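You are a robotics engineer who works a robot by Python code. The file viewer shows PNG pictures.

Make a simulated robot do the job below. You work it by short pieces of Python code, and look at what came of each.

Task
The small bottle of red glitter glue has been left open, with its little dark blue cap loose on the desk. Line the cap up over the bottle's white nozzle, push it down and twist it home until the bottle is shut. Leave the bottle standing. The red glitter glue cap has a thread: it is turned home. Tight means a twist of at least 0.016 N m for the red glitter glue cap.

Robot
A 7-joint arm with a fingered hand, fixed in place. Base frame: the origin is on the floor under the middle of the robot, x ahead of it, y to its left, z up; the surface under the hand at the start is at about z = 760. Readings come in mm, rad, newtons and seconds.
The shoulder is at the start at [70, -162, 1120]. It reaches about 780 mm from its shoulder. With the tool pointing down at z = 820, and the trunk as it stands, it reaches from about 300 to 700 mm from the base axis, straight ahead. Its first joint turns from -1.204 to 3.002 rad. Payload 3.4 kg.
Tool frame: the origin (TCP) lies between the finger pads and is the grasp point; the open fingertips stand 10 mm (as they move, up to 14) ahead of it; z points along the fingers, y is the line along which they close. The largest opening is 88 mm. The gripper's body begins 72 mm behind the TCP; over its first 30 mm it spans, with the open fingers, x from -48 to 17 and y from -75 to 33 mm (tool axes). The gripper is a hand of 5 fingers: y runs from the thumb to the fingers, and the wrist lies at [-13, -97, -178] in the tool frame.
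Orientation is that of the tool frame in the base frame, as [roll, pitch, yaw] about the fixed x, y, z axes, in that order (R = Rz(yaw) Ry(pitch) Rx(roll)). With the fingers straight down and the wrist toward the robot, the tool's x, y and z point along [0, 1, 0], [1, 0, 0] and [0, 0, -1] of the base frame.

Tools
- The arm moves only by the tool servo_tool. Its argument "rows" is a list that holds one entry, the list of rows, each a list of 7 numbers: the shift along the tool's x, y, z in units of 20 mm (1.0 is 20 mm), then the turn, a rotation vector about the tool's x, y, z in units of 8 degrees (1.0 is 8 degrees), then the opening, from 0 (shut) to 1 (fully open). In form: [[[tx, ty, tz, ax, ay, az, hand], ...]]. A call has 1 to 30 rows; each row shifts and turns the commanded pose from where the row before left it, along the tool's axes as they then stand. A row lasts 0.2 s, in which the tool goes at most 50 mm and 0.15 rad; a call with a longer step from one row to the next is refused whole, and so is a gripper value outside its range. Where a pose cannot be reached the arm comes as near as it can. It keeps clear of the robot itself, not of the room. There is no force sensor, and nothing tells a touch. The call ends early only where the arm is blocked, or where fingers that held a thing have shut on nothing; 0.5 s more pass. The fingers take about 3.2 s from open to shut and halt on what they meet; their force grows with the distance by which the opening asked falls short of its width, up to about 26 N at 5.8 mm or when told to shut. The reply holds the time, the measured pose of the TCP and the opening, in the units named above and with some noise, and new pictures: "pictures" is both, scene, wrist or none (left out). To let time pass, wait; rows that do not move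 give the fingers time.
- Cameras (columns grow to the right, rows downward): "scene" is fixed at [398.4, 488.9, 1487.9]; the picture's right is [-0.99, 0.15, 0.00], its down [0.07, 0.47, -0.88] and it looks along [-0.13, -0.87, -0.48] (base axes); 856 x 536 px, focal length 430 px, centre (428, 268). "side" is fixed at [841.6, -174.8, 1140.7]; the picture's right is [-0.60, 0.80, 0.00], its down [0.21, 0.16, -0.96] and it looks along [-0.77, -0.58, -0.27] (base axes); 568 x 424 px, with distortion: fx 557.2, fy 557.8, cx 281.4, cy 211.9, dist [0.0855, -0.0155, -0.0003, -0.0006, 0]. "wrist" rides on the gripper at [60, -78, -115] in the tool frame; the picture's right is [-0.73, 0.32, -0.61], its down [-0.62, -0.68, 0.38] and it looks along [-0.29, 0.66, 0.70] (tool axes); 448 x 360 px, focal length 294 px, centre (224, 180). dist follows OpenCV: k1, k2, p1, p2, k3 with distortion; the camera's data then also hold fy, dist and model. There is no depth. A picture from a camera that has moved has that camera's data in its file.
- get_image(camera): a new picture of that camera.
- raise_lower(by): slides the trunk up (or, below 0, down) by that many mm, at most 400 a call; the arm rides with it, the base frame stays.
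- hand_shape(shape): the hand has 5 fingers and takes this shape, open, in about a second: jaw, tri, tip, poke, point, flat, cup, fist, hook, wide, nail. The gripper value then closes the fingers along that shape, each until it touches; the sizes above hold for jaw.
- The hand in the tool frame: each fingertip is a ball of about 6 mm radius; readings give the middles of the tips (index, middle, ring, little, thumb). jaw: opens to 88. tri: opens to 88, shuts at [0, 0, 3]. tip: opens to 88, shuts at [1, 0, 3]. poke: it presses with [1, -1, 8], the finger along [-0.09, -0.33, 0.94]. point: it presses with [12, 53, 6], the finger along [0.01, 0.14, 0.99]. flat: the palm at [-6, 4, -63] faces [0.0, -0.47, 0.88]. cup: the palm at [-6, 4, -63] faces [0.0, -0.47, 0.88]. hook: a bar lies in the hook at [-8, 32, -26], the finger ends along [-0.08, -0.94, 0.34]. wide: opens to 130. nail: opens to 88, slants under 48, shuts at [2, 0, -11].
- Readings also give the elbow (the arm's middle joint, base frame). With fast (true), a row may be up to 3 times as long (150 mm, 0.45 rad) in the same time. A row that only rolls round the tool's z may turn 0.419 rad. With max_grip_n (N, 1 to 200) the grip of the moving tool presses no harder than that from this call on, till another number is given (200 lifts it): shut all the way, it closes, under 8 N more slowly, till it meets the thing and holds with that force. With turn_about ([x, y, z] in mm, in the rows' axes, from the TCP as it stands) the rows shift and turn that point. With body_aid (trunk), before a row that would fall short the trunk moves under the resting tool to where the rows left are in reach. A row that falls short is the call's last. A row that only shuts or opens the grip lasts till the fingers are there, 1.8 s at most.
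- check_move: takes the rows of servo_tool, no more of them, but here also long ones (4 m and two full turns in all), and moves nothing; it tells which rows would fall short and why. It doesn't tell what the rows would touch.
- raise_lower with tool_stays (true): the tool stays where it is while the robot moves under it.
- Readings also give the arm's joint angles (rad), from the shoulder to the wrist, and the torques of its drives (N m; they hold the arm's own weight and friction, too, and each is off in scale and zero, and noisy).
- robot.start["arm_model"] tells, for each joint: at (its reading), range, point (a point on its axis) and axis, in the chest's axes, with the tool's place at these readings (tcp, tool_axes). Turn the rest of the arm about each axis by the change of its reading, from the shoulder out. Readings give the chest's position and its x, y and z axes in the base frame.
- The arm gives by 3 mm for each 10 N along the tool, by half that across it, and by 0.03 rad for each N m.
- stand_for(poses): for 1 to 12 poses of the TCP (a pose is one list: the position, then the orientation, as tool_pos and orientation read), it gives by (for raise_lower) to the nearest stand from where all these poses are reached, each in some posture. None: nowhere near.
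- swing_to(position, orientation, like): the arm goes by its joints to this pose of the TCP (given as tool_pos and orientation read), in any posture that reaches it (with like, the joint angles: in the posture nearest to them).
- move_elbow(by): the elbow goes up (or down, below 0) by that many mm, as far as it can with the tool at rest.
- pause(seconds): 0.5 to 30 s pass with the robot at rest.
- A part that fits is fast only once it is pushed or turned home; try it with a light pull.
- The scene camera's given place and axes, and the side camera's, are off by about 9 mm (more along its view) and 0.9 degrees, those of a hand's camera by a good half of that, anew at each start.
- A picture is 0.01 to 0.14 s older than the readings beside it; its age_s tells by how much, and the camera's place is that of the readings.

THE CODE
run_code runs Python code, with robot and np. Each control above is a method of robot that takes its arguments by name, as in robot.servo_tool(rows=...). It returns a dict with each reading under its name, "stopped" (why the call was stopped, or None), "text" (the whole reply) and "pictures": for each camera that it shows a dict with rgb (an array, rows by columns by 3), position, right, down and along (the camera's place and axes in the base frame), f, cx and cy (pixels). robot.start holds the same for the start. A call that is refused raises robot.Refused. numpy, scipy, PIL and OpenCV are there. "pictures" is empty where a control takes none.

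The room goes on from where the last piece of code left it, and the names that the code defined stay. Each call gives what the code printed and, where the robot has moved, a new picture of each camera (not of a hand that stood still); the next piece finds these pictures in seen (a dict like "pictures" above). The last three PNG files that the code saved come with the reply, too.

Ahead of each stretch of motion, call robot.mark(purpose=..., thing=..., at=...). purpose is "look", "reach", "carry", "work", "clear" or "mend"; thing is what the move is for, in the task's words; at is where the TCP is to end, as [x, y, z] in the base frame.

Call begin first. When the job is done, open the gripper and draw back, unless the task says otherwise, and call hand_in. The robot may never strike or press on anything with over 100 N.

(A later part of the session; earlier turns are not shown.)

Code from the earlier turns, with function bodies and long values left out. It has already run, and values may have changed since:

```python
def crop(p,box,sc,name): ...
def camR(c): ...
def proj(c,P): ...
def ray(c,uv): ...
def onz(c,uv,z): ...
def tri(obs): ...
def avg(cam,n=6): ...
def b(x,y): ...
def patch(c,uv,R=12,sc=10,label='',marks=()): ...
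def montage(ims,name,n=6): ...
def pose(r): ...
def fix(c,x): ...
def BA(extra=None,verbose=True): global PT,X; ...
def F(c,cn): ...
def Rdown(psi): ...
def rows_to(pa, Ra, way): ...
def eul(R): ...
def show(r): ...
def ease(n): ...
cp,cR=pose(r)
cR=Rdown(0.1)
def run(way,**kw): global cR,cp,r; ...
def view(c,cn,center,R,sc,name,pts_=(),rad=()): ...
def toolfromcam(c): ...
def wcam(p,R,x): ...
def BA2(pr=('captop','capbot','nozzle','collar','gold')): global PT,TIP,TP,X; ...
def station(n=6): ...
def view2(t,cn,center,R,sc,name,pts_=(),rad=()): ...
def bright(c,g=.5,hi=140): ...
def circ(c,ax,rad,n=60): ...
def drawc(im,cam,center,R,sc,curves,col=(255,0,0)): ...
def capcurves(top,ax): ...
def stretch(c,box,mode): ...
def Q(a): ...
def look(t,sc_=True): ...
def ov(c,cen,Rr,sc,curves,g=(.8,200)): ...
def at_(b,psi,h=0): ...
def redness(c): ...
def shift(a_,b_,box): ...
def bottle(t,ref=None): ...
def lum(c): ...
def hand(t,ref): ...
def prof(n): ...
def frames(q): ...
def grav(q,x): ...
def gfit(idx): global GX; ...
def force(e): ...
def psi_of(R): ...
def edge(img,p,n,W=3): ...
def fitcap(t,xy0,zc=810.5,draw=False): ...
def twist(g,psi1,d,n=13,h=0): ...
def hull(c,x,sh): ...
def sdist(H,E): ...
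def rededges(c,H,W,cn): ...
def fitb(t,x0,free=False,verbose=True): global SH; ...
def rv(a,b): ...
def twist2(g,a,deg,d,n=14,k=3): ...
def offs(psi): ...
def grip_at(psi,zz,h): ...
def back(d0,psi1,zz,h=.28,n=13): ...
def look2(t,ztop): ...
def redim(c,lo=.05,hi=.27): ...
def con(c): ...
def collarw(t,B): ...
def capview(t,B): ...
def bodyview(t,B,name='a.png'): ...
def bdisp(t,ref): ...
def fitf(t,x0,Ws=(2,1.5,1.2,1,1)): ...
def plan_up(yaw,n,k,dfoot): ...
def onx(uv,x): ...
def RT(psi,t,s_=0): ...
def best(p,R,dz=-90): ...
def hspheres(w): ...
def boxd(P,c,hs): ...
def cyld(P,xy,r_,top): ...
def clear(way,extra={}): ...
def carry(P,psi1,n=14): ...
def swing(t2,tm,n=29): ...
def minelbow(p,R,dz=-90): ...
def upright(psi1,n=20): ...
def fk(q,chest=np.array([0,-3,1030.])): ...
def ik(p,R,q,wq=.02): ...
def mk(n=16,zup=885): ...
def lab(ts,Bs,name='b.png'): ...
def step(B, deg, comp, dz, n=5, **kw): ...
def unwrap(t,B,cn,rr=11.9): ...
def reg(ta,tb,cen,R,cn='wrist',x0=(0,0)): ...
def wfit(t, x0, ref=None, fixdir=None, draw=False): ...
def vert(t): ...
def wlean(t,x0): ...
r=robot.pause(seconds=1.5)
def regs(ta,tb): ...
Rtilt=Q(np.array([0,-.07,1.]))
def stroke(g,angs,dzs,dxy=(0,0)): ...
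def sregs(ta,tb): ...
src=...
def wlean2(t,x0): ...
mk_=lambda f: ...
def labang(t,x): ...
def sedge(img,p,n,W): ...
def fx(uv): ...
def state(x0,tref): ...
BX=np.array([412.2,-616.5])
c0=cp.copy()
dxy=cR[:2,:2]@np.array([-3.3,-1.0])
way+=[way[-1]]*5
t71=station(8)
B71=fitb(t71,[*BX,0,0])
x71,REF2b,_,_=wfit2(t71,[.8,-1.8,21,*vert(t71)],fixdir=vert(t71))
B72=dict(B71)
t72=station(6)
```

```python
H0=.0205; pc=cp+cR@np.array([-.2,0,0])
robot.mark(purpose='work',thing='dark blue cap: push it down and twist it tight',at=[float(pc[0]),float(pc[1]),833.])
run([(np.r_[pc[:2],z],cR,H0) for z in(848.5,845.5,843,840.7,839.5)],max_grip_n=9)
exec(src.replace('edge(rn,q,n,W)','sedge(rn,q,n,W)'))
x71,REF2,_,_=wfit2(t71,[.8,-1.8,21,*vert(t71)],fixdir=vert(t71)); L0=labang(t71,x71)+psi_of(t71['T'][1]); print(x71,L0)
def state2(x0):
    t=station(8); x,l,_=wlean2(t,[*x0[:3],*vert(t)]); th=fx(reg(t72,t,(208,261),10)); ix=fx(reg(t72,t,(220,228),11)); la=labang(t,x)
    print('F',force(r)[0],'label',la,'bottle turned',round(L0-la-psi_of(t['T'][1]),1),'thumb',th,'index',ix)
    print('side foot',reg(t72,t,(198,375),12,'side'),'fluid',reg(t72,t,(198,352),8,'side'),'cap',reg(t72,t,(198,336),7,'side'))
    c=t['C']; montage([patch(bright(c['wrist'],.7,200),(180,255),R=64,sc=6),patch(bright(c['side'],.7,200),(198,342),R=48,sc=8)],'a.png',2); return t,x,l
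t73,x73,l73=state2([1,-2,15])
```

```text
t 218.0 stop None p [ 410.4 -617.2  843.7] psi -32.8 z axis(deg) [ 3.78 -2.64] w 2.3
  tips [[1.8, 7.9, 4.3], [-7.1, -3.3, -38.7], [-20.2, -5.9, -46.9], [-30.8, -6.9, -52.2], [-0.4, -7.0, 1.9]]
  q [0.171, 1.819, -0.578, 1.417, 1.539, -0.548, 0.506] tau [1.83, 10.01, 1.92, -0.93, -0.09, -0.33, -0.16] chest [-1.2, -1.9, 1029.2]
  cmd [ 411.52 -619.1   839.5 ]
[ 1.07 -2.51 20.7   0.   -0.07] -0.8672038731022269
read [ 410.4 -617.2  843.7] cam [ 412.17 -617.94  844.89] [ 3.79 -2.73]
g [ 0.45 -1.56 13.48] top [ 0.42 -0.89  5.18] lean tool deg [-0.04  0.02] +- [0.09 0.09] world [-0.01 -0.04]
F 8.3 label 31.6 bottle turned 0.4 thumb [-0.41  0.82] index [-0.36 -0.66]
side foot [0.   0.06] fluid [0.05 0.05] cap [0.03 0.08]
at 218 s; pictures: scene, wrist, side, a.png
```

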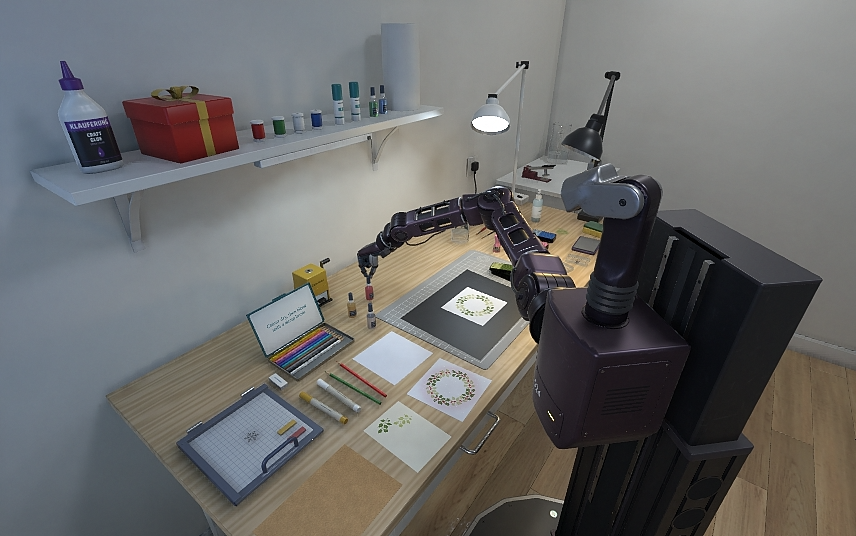

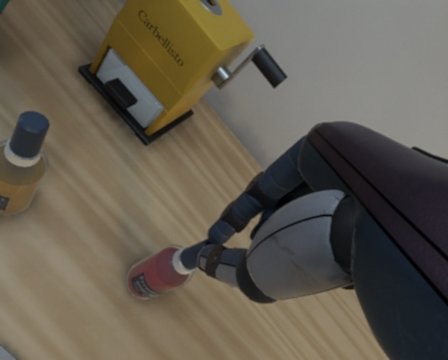

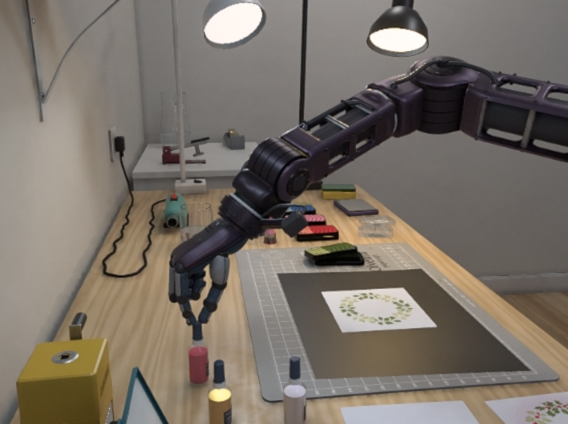

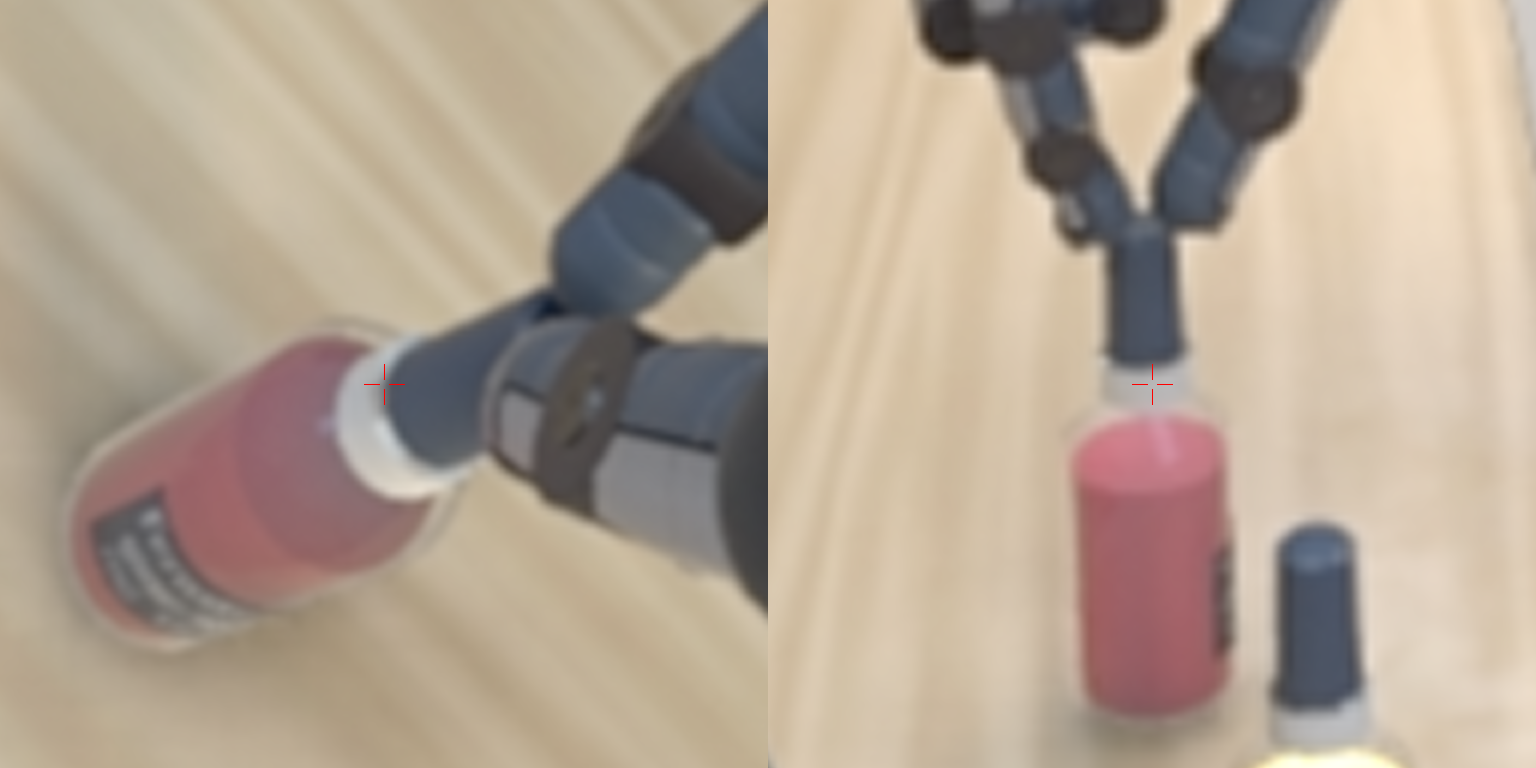

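```python
def stroke2(*a,**k): return [(p,R,H0) for p,R,h in stroke(*a,**k)]
run(stroke2(np.array([.4,-.4,6.5]),[0,0,2,7,13,16],[-2,-4.3,-5.5,-5.5,-5.5,-5.5]))
t74,x74,l74=state2(x73)
```

```text
t 219.5 stop None p [ 411.4 -616.6  833.5] psi -48.9 z axis(deg) [ 2.83 -2.82] w 1.1
  tips [[1.8, 7.9, 4.3], [-7.1, -3.3, -38.7], [-20.2, -5.9, -46.9], [-30.8, -6.9, -52.2], [-0.4, -6.3, 2.7]]
  q [0.047, 1.803, -0.443, 1.484, 1.197, -0.716, 1.054] tau [4.75, 13.48, 5.11, -1.18, -0.38, 0.15, -0.02] chest [1.2, -3.5, 1030.7]
  cmd [ 411.45 -619.01  834.  ]
read [ 411.4 -616.6  833.5] cam [ 412.12 -616.1   833.55] [ 2.85 -2.95]
g [-2.41  5.17 25.41] top [-2.44  6.63 17.11] lean tool deg [-0.43  6.  ] +- [1.44 2.13] world [ 3.57 -4.75]
F 0.4 label -12.8 bottle turned 60.9 thumb [0.35 0.56] index [-0.38 -1.19]
side foot [-0.11 -1.75] fluid [ 0.42 -1.34] cap [0.4  0.47]
at 219 s; pictures: scene, wrist, side, a.png
```

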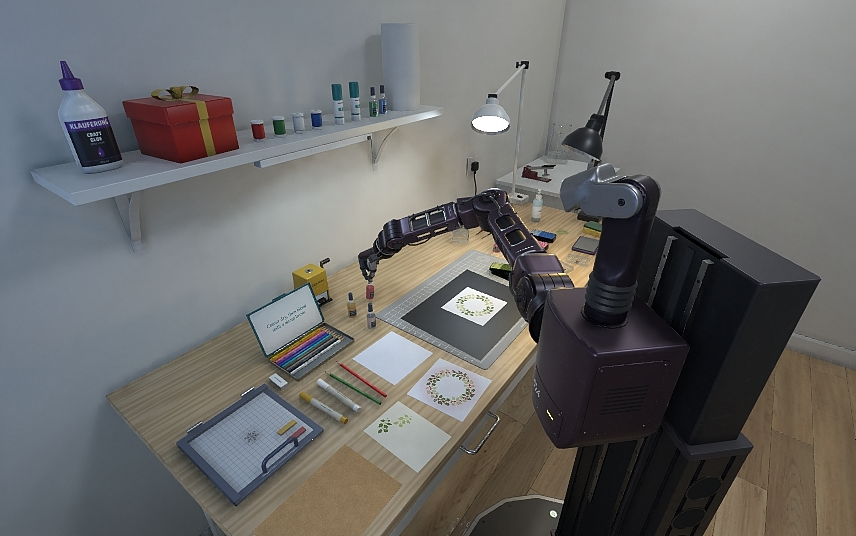

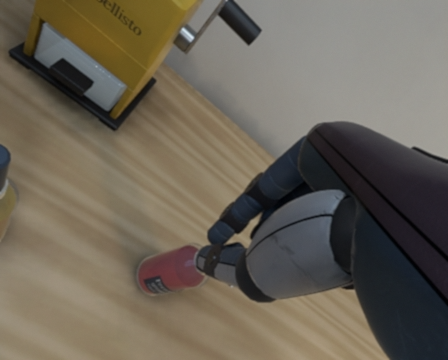

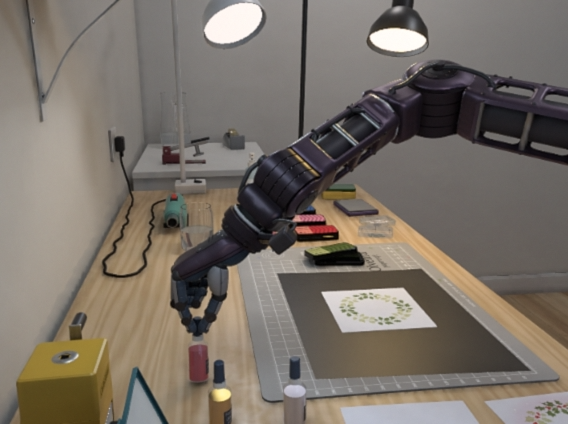

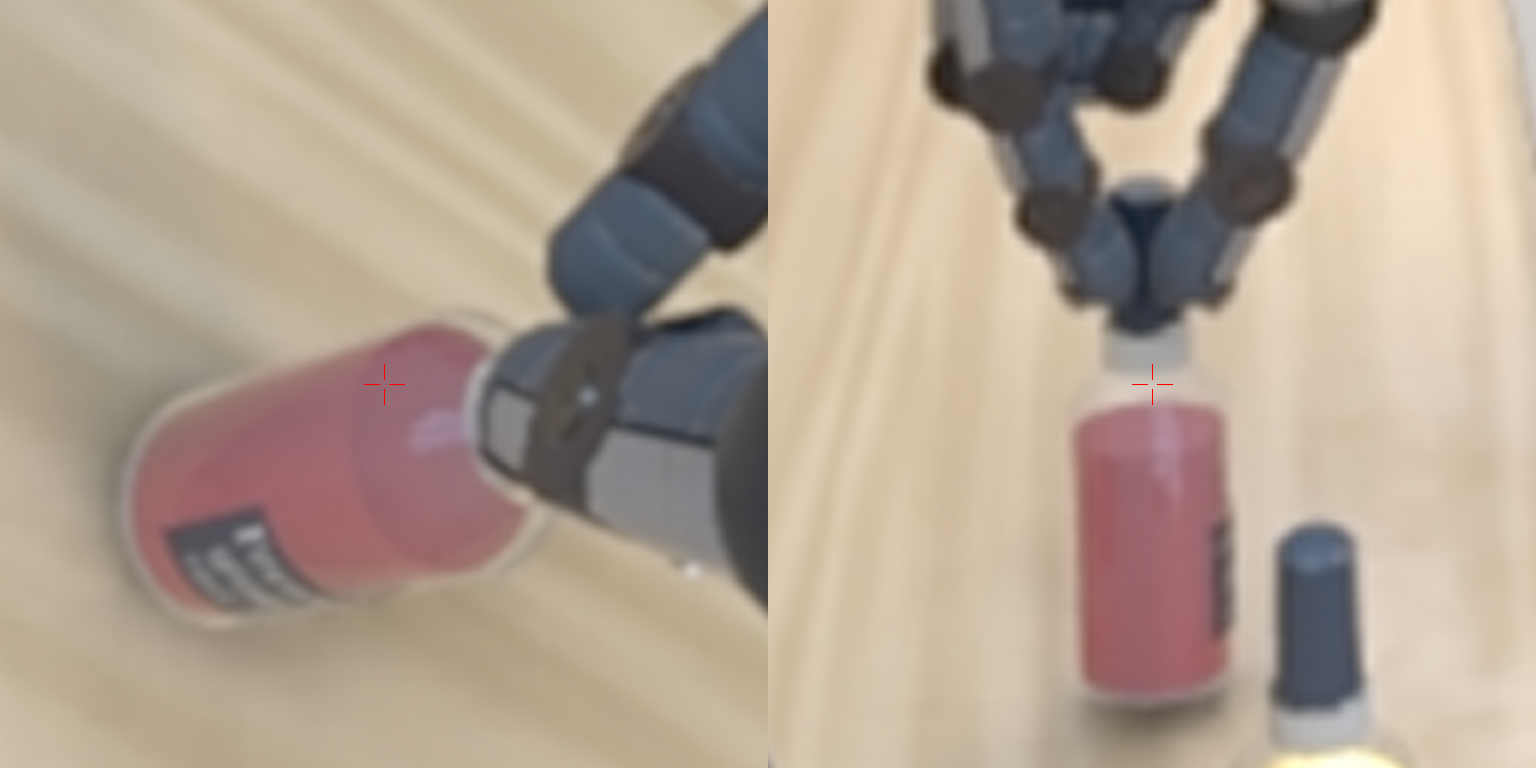

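```python
B74=fitf(t74,[412.0,-617.2,-.09,-.08,761.6]); bodyview(t74,B74,'a.png'); print(fitb(t74,list(B74['x'][:4])))
print(t74['tips'][[0,4]])
```

```text
foot [ 412.31 -617.4   762.04] lowest 760.4 lean deg [-6.63 -6.  ] | grip pt in tool [-9.64  0.02  2.14] axis in tool [ 0.15 -0.07  0.99] | hand [ 411.53 -618.1   832.39] hand-cmd [ 0.08  0.91 -1.61] cost 65
foot [ 412.36 -617.3   762.03] lean deg [-6.87 -6.43] | grip pt in tool [-10.21   0.26   1.16] axis in tool [ 9.16 -4.38] | hand [ 411.55 -618.08  832.22] hand-cmd [ 0.1   0.93 -1.78] cost 59
{'foot': array([ 412.36, -617.3 ,  762.03]), 'lean': array([-0.12, -0.11]), 'g': array([-10.21,   0.26,   1.16]), 'a': array([ 0.16, -0.08,  1.  ]), 'p': array([ 411.55, -618.08,  832.22])}
[[ 418.51 -621.33  829.8 ]
 [ 407.46 -612.01  830.38]]
at 219 s; pictures: a.png
```

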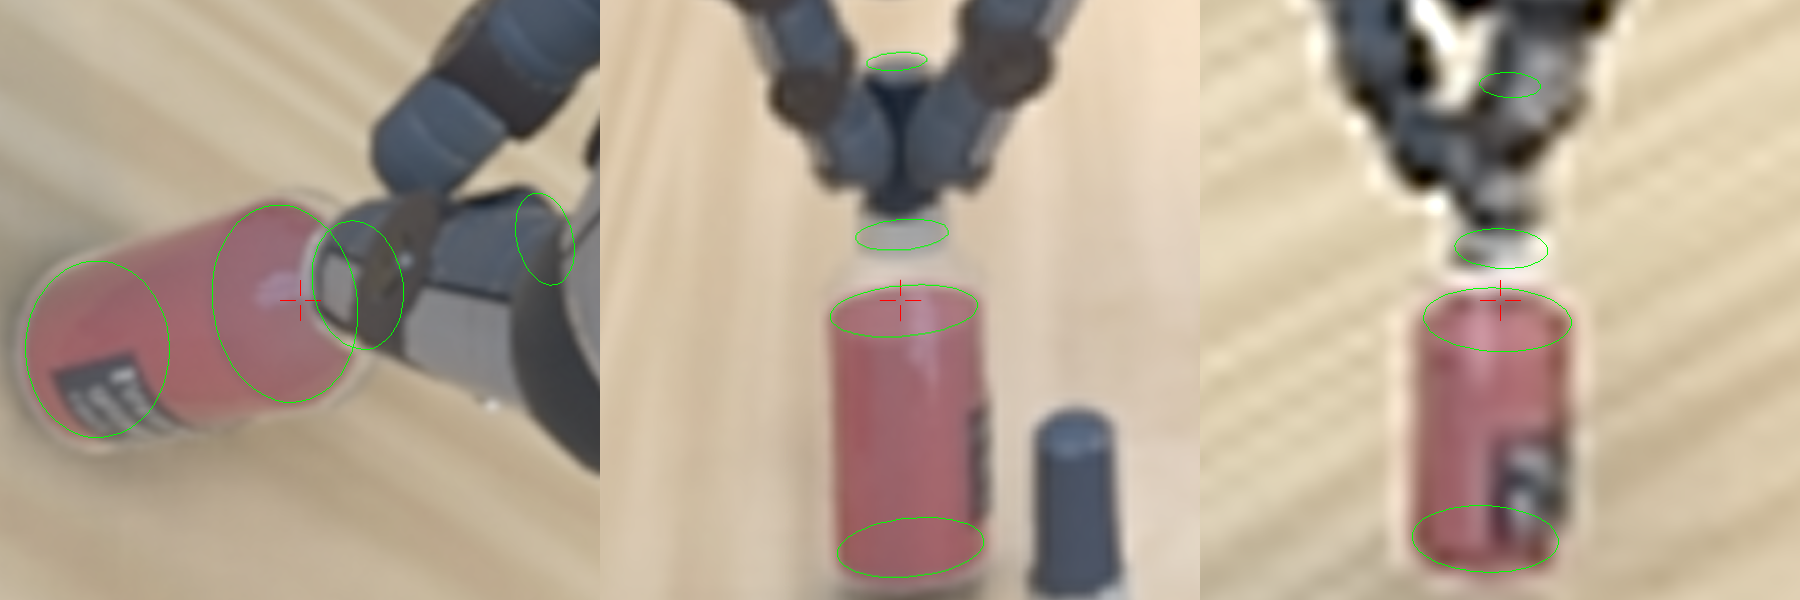

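```python
c0=cp.copy(); dxy=cR[:2,:2]@np.array([13.,0])
robot.mark(purpose='mend',thing='red glitter glue bottle: let it settle upright',at=[float(x) for x in c0+np.r_[dxy,0]])
run([(c0+np.r_[dxy*u,0],cR,H0) for u in(.1,.3,.5,.67,.8,.9,1)])
t75=station(8); B75=fitb(t75,[412.3,-617.3,0,0]); bodyview(t75,B75,'a.png'); print(force(r))
```

```text
t 221.1 stop None p [ 421.5 -607.4  833.9] psi -48.9 z axis(deg) [ 2.75 -2.89] w 0.6
  tips [[1.0, 6.0, 3.3], [-7.1, -3.3, -38.7], [-20.2, -5.9, -46.9], [-30.8, -6.9, -52.2], [-0.4, -6.3, 2.7]]
  q [0.01, 1.763, -0.346, 1.491, 1.152, -0.782, 1.061] tau [5.24, 13.5, 5.23, -1.11, -0.41, 0.17, -0.02] chest [1.2, -3.4, 1030.7]
  cmd [ 421.26 -610.48  834.  ]
read [ 421.5 -607.4  833.9] cam [ 422.28 -607.26  833.3 ] [ 2.82 -3.03]
foot [ 412.55 -617.25  760.45] lean deg [-0.83 -0.29] | grip pt in tool [-13.71  -0.2    3.95] axis in tool [ 0.66 -3.74] | hand [ 421.82 -608.52  833.45] hand-cmd [ 0.56  1.97 -0.55] cost 41
(np.float64(0.1), array([-0.08, -0.4 ,  0.33,  0.05, -0.07, -0.03,  0.03]))
at 221 s; pictures: scene, wrist, side, a.png
```

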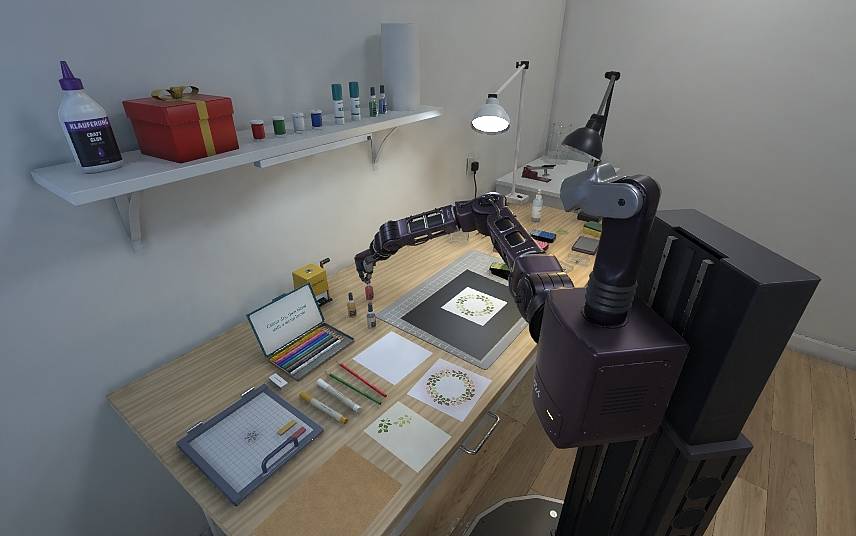

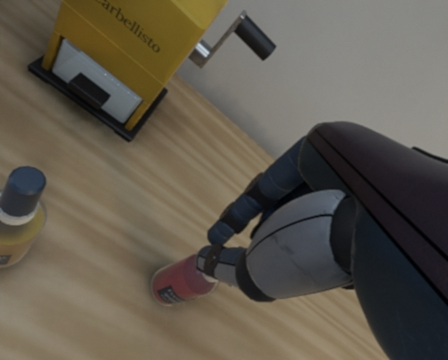

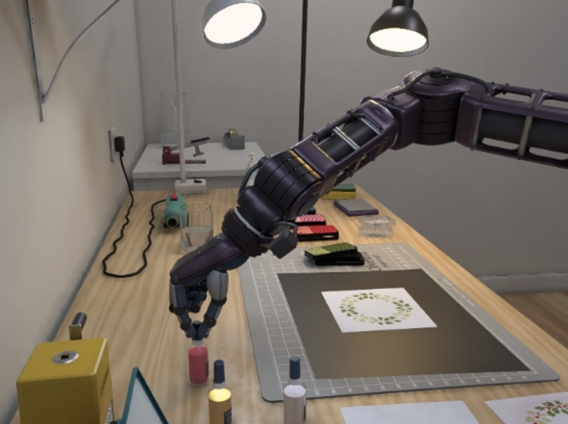

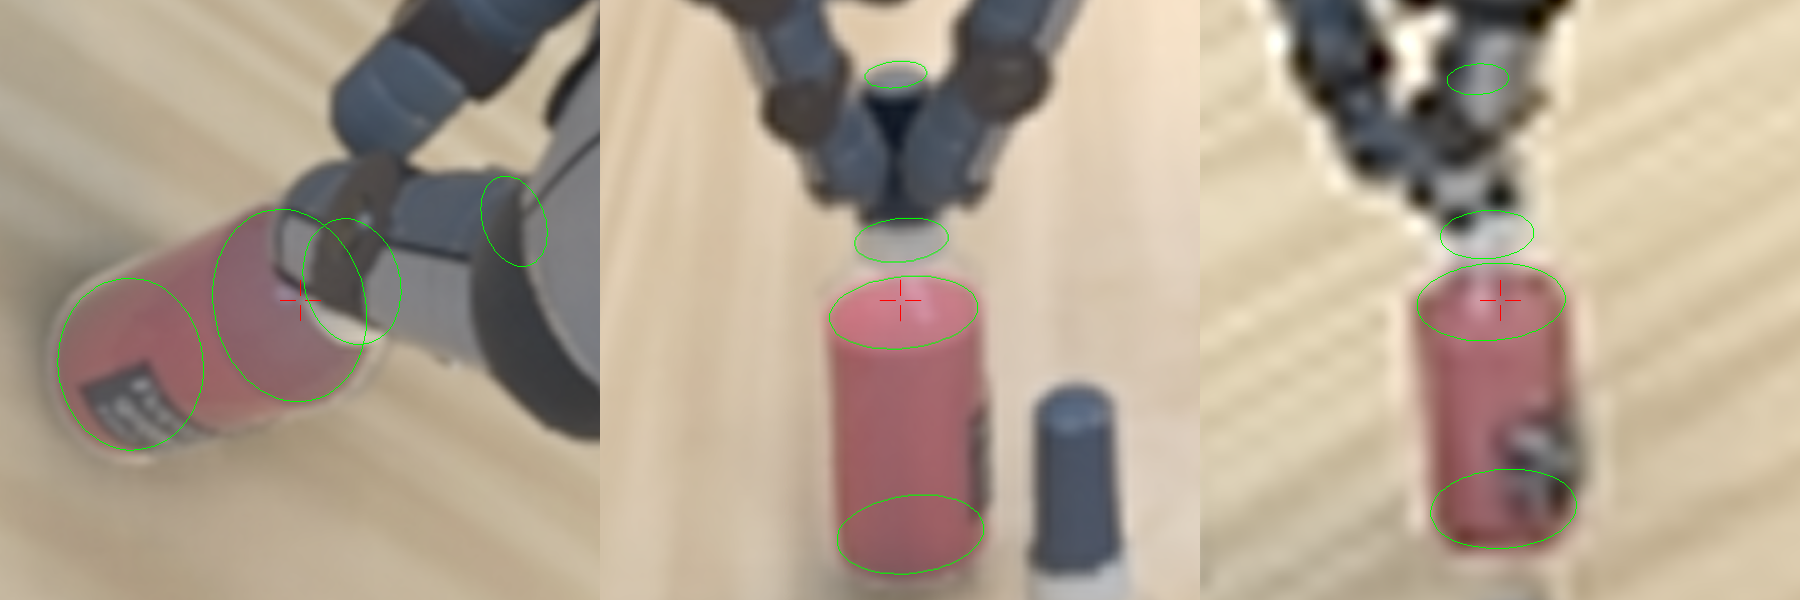

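```python
import inspect
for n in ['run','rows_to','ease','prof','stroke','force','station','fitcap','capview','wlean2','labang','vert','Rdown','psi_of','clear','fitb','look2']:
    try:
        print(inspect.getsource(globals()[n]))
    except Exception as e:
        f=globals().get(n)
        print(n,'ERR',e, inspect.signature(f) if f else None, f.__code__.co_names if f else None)
print(cp,psi_of(cR))
print(r['text'])
```

```text
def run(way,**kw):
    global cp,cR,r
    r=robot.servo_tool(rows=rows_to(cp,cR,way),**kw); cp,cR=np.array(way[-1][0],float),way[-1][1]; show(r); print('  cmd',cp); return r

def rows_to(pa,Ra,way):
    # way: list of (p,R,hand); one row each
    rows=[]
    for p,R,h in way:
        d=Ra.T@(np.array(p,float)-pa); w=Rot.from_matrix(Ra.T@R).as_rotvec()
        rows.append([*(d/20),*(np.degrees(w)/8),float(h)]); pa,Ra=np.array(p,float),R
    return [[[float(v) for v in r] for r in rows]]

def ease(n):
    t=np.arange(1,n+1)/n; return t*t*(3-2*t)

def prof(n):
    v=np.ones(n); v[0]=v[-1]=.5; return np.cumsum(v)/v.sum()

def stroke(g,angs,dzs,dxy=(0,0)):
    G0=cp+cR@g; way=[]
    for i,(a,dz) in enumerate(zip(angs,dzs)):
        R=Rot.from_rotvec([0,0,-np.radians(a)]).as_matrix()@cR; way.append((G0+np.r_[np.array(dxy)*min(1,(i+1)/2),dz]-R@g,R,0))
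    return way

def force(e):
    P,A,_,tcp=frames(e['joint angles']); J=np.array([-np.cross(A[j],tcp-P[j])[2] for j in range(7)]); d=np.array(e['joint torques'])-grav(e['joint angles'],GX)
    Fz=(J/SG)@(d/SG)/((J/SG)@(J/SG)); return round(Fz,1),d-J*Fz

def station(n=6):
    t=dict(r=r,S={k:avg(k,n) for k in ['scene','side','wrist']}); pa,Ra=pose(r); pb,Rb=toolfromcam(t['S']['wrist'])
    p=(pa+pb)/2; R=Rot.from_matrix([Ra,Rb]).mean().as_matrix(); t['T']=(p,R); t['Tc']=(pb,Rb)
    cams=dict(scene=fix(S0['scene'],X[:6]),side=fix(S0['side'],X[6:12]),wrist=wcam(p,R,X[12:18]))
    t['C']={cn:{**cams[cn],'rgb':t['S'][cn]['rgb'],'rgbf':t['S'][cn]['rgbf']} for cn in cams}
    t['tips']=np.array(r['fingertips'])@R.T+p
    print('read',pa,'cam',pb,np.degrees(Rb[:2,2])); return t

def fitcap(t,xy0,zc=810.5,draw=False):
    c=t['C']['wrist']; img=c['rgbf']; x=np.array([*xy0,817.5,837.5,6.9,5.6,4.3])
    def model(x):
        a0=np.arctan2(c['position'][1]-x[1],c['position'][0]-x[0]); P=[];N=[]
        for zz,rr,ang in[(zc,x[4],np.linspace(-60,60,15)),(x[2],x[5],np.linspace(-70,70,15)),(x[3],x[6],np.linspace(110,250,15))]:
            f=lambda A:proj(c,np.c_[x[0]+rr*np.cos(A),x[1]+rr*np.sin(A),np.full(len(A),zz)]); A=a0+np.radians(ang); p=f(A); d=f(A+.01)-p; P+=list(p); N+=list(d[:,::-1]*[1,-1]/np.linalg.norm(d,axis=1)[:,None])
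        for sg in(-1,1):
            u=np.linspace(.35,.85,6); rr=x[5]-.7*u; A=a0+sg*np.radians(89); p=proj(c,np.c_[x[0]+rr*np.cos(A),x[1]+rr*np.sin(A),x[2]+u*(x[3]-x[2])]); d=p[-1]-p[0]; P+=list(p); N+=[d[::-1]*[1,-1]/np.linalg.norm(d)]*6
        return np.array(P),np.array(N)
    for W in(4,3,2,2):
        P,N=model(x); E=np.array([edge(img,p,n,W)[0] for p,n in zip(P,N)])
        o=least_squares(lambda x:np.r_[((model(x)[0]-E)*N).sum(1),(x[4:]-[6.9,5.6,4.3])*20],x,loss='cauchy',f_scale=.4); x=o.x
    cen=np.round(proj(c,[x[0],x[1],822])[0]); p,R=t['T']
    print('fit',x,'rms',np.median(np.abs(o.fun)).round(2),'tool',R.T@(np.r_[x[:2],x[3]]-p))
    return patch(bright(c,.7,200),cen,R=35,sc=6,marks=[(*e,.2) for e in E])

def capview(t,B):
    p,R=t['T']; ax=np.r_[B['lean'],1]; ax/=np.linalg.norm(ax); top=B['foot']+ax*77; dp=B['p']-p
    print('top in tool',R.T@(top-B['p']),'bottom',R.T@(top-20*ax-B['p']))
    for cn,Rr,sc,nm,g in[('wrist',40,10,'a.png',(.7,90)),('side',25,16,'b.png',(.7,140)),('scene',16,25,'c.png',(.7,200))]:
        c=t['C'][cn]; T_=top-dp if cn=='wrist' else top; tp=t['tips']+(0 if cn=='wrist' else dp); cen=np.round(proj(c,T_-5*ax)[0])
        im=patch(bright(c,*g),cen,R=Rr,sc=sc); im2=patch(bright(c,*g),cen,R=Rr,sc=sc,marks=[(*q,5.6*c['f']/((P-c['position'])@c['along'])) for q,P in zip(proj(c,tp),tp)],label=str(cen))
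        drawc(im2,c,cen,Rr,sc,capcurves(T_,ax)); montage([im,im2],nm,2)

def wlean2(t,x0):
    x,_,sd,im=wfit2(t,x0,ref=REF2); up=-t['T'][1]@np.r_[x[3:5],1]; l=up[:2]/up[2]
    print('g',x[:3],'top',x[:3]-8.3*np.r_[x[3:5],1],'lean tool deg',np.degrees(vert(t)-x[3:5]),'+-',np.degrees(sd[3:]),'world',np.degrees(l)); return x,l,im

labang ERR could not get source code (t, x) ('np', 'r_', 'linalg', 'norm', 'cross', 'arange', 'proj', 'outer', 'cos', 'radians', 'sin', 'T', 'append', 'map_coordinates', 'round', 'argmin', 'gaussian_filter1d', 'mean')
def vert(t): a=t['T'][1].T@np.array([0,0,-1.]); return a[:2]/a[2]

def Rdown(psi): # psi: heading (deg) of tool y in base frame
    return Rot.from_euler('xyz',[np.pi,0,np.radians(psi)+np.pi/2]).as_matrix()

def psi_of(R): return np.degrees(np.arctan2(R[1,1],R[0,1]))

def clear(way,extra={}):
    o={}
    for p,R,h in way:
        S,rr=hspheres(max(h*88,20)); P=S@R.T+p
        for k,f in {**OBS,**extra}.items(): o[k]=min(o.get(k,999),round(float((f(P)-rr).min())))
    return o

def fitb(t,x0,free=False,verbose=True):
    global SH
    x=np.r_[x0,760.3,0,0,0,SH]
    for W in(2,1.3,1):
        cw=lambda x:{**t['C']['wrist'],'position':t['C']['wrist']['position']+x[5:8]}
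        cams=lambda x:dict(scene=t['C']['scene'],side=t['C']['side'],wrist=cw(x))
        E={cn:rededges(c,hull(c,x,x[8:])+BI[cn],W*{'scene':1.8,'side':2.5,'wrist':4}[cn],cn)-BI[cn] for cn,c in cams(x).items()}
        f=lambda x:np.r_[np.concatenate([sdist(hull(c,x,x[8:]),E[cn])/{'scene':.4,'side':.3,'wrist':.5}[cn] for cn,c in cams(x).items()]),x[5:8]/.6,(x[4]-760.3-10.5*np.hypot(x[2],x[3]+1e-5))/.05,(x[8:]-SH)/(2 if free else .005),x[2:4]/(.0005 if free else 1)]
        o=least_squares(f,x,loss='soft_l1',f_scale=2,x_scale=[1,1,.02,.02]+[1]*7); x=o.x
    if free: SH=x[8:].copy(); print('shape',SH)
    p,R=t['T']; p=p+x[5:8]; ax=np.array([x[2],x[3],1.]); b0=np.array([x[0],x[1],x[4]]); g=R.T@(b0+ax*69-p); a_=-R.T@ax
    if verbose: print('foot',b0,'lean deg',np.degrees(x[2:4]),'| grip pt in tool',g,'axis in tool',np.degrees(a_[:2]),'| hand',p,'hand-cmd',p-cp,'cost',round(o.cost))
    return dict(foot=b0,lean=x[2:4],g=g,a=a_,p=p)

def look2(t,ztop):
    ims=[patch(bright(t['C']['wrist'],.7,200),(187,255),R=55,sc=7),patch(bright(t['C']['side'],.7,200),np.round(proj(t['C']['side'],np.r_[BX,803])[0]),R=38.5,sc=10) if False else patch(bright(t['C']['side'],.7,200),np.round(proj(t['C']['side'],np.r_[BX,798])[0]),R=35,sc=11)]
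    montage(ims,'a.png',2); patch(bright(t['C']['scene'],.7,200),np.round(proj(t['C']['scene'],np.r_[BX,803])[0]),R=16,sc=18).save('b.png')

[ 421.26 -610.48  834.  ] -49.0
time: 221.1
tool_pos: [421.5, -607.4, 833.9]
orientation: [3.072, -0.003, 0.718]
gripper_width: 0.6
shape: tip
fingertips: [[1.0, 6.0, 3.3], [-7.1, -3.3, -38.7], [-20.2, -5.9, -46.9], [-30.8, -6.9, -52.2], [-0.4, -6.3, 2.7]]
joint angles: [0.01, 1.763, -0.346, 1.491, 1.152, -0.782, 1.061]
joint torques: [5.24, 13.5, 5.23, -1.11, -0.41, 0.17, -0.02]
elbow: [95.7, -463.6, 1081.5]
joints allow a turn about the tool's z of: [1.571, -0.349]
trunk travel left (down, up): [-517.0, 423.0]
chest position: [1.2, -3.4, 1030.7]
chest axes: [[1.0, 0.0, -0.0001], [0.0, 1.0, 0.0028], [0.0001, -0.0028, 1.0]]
at 221 s; pictures: none, as the robot has not moved
```

```python
t=station(6)
B=fitb(t,[412.4,-617.2,0,0])
im=fitcap(t,[412.4,-617.2]); 
capview(t,B)
print(force(r))
print(cR, Rtilt)
print(t['tips'])
```

```text
read [ 421.5 -607.4  833.9] cam [ 422.28 -607.26  833.3 ] [ 2.82 -3.03]
foot [ 412.65 -617.18  760.49] lean deg [-0.99 -0.38] | grip pt in tool [-13.9   -0.14   3.98] axis in tool [ 0.85 -3.7 ] | hand [ 421.81 -608.4   833.51] hand-cmd [ 0.56  2.09 -0.49] cost 50
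fit [ 413.88 -618.22  816.23  834.05    6.9     5.6     4.3 ] rms 0.78 tool [-13.2    2.95  -0.27]
top in tool [-14.02   0.37  -3.99] bottom [-13.72  -0.92  15.97]
(np.float64(0.1), array([-0.08, -0.4 ,  0.33,  0.05, -0.07, -0.03,  0.03]))
[[ 0.75  0.65  0.05]
 [ 0.66 -0.75 -0.05]
 [ 0.    0.07 -1.  ]] [[ 1.   -0.    0.  ]
 [ 0.    1.    0.07]
 [-0.   -0.07  1.  ]]
[[ 426.74 -611.35  830.74]
 [ 412.49 -607.52  871.95]
 [ 400.52 -613.76  879.91]
 [ 391.63 -619.71  885.1 ]
 [ 417.59 -603.    830.46]]
at 221 s; pictures: a.png, b.png, c.png
```

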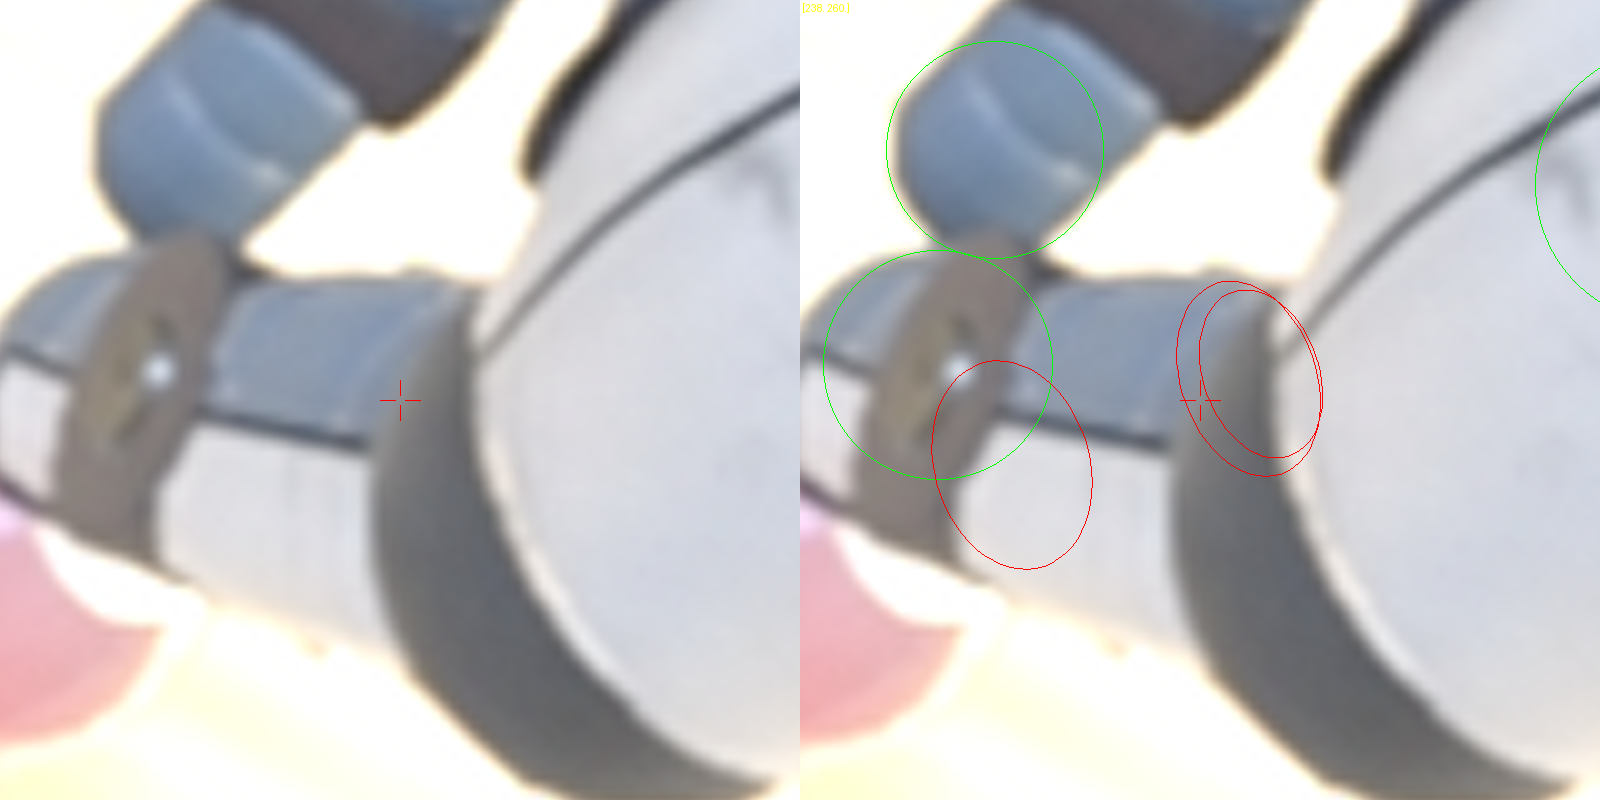

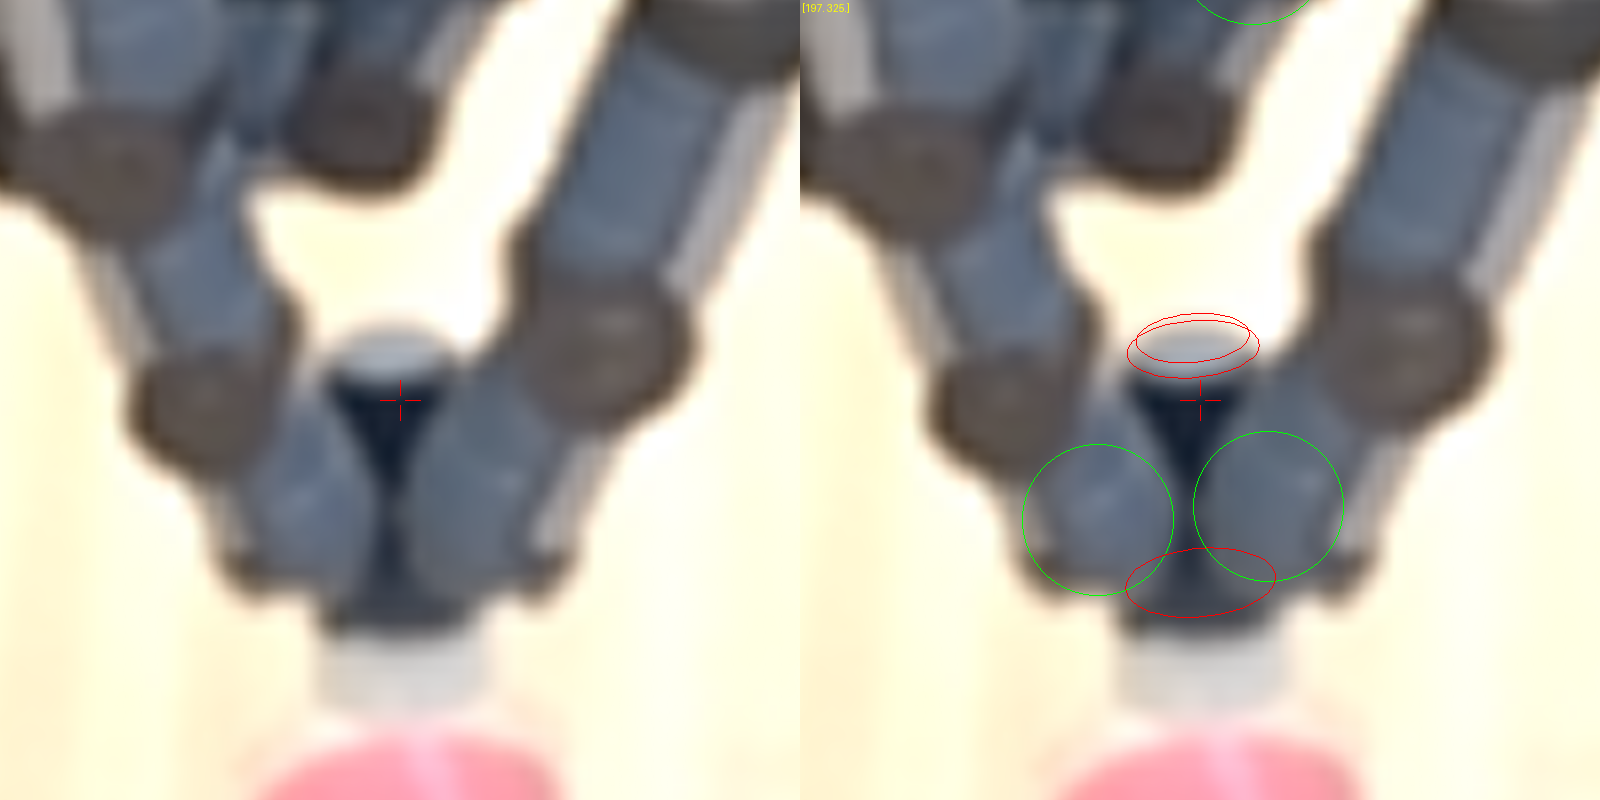

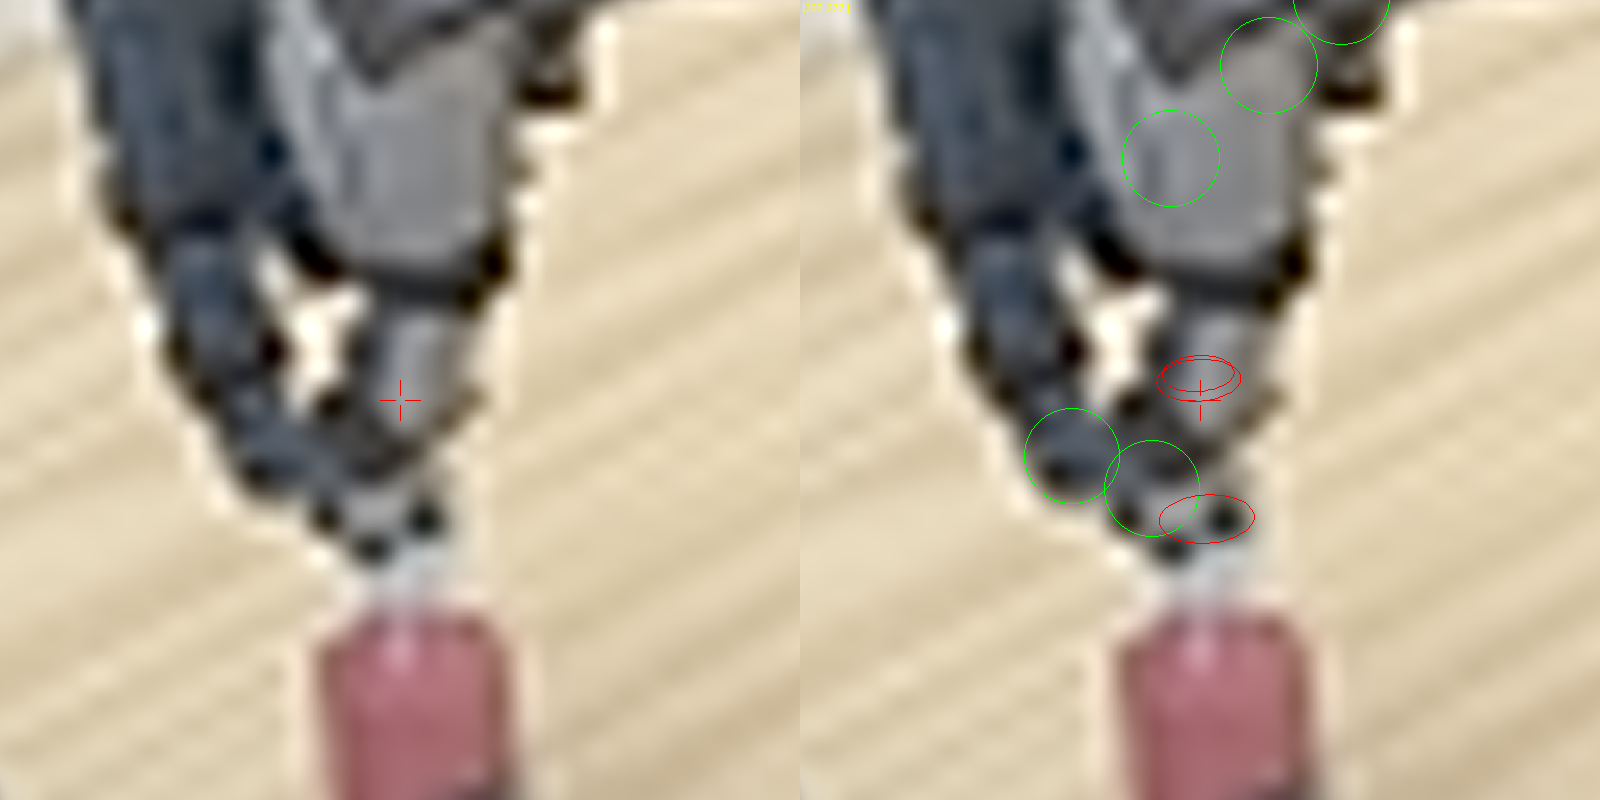

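```python
P1=np.array([411.6,-618.9,851.5]); R1=Rdown(-40)@Rtilt
p0=cp.copy(); R0=cR.copy()
way=[(p0+[.5,.5,3],R0,H0),(p0+[.7,.7,9],R0,H0),(p0+[.3,.3,15],R0,H0)]
pa=p0+[.3,.3,15]
for u,z in zip([.15,.45,.8,1],[852,853,852.5,851.5]):
    way.append((np.r_[(pa+(P1-pa)*u)[:2],z],Rdown(-49+9*u)@Rtilt,0 if u>.2 else H0))
way.append((P1,R1,0))
print(robot.check_move(rows=rows_to(cp,cR,way))['text']); print(clear(way))
robot.mark(purpose='reach',thing='red glitter glue cap (its top, to press and twist it home)',at=[411.6,-618.9,846.3])
run(way,max_grip_n=2)
r=robot.pause(seconds=1.0); print(r['fingertips'],r['gripper_width'])
t=station(6); B=fitb(t,[412.4,-617.2,0,0]); im=fitcap(t,[412.4,-617.2]); capview(t,B); tA=t; BA=B
print(force(r))
```

```text
every row is in reach
fingertips at the last pose, as now bent (base frame): [[417.0, -620.0, 848.0], [403.0, -618.0, 890.0], [391.0, -627.0, 898.0], [384.0, -634.0, 903.0], [407.0, -612.0, 848.0]]
{'gold': 63, 'silver': 88, 'sharp': 67, 'crank': 70, 'lid': 110, 'wall': 147, 'desk': 76, 'ink': 352}
t 222.8 stop None p [ 412.3 -617.5  852.2] psi -40.3 z axis(deg) [ 3.3  -2.72] w 0.0
  tips [[1.6, 4.1, 3.8], [-7.2, -2.6, -41.2], [-21.0, -6.2, -48.1], [-30.2, -7.4, -52.9], [-0.4, -4.6, 2.8]]
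  q [0.134, 1.834, -0.518, 1.454, 1.388, -0.632, 0.764] tau [4.63, 13.56, 5.21, -1.68, -0.22, 0.31, -0.07] chest [1.1, -3.4, 1030.7]
  cmd [ 411.6 -618.9  851.5]
[[1.2, 4.5, 3.8], [-7.2, -2.6, -41.2], [-21.1, -5.8, -46.9], [-30.2, -7.4, -52.9], [-0.4, -4.6, 2.8]] 0.0
read [ 412.5 -617.3  852. ] cam [ 413.08 -617.58  851.51] [ 3.23 -2.76]
foot [ 412.49 -617.41  760.44] lean deg [-0.8  -0.03] | grip pt in tool [-0.82 -2.07 21.7 ] axis in tool [ 0.49 -3.61] | hand [ 412.41 -617.14  851.23] hand-cmd [ 0.81  1.76 -0.27] cost 48
fit [ 412.26 -617.39  817.42  836.04    6.9     5.94    4.3 ] rms 0.1 tool [-0.31 -1.59 15.64]
top in tool [-0.88 -1.56 13.72] bottom [-0.71 -2.83 33.68]
(np.float64(-0.2), array([ 0.06, -0.14,  0.08,  0.04,  0.01,  0.01,  0.02]))
at 225 s; pictures: scene, wrist, side, a.png, b.png, c.png
```

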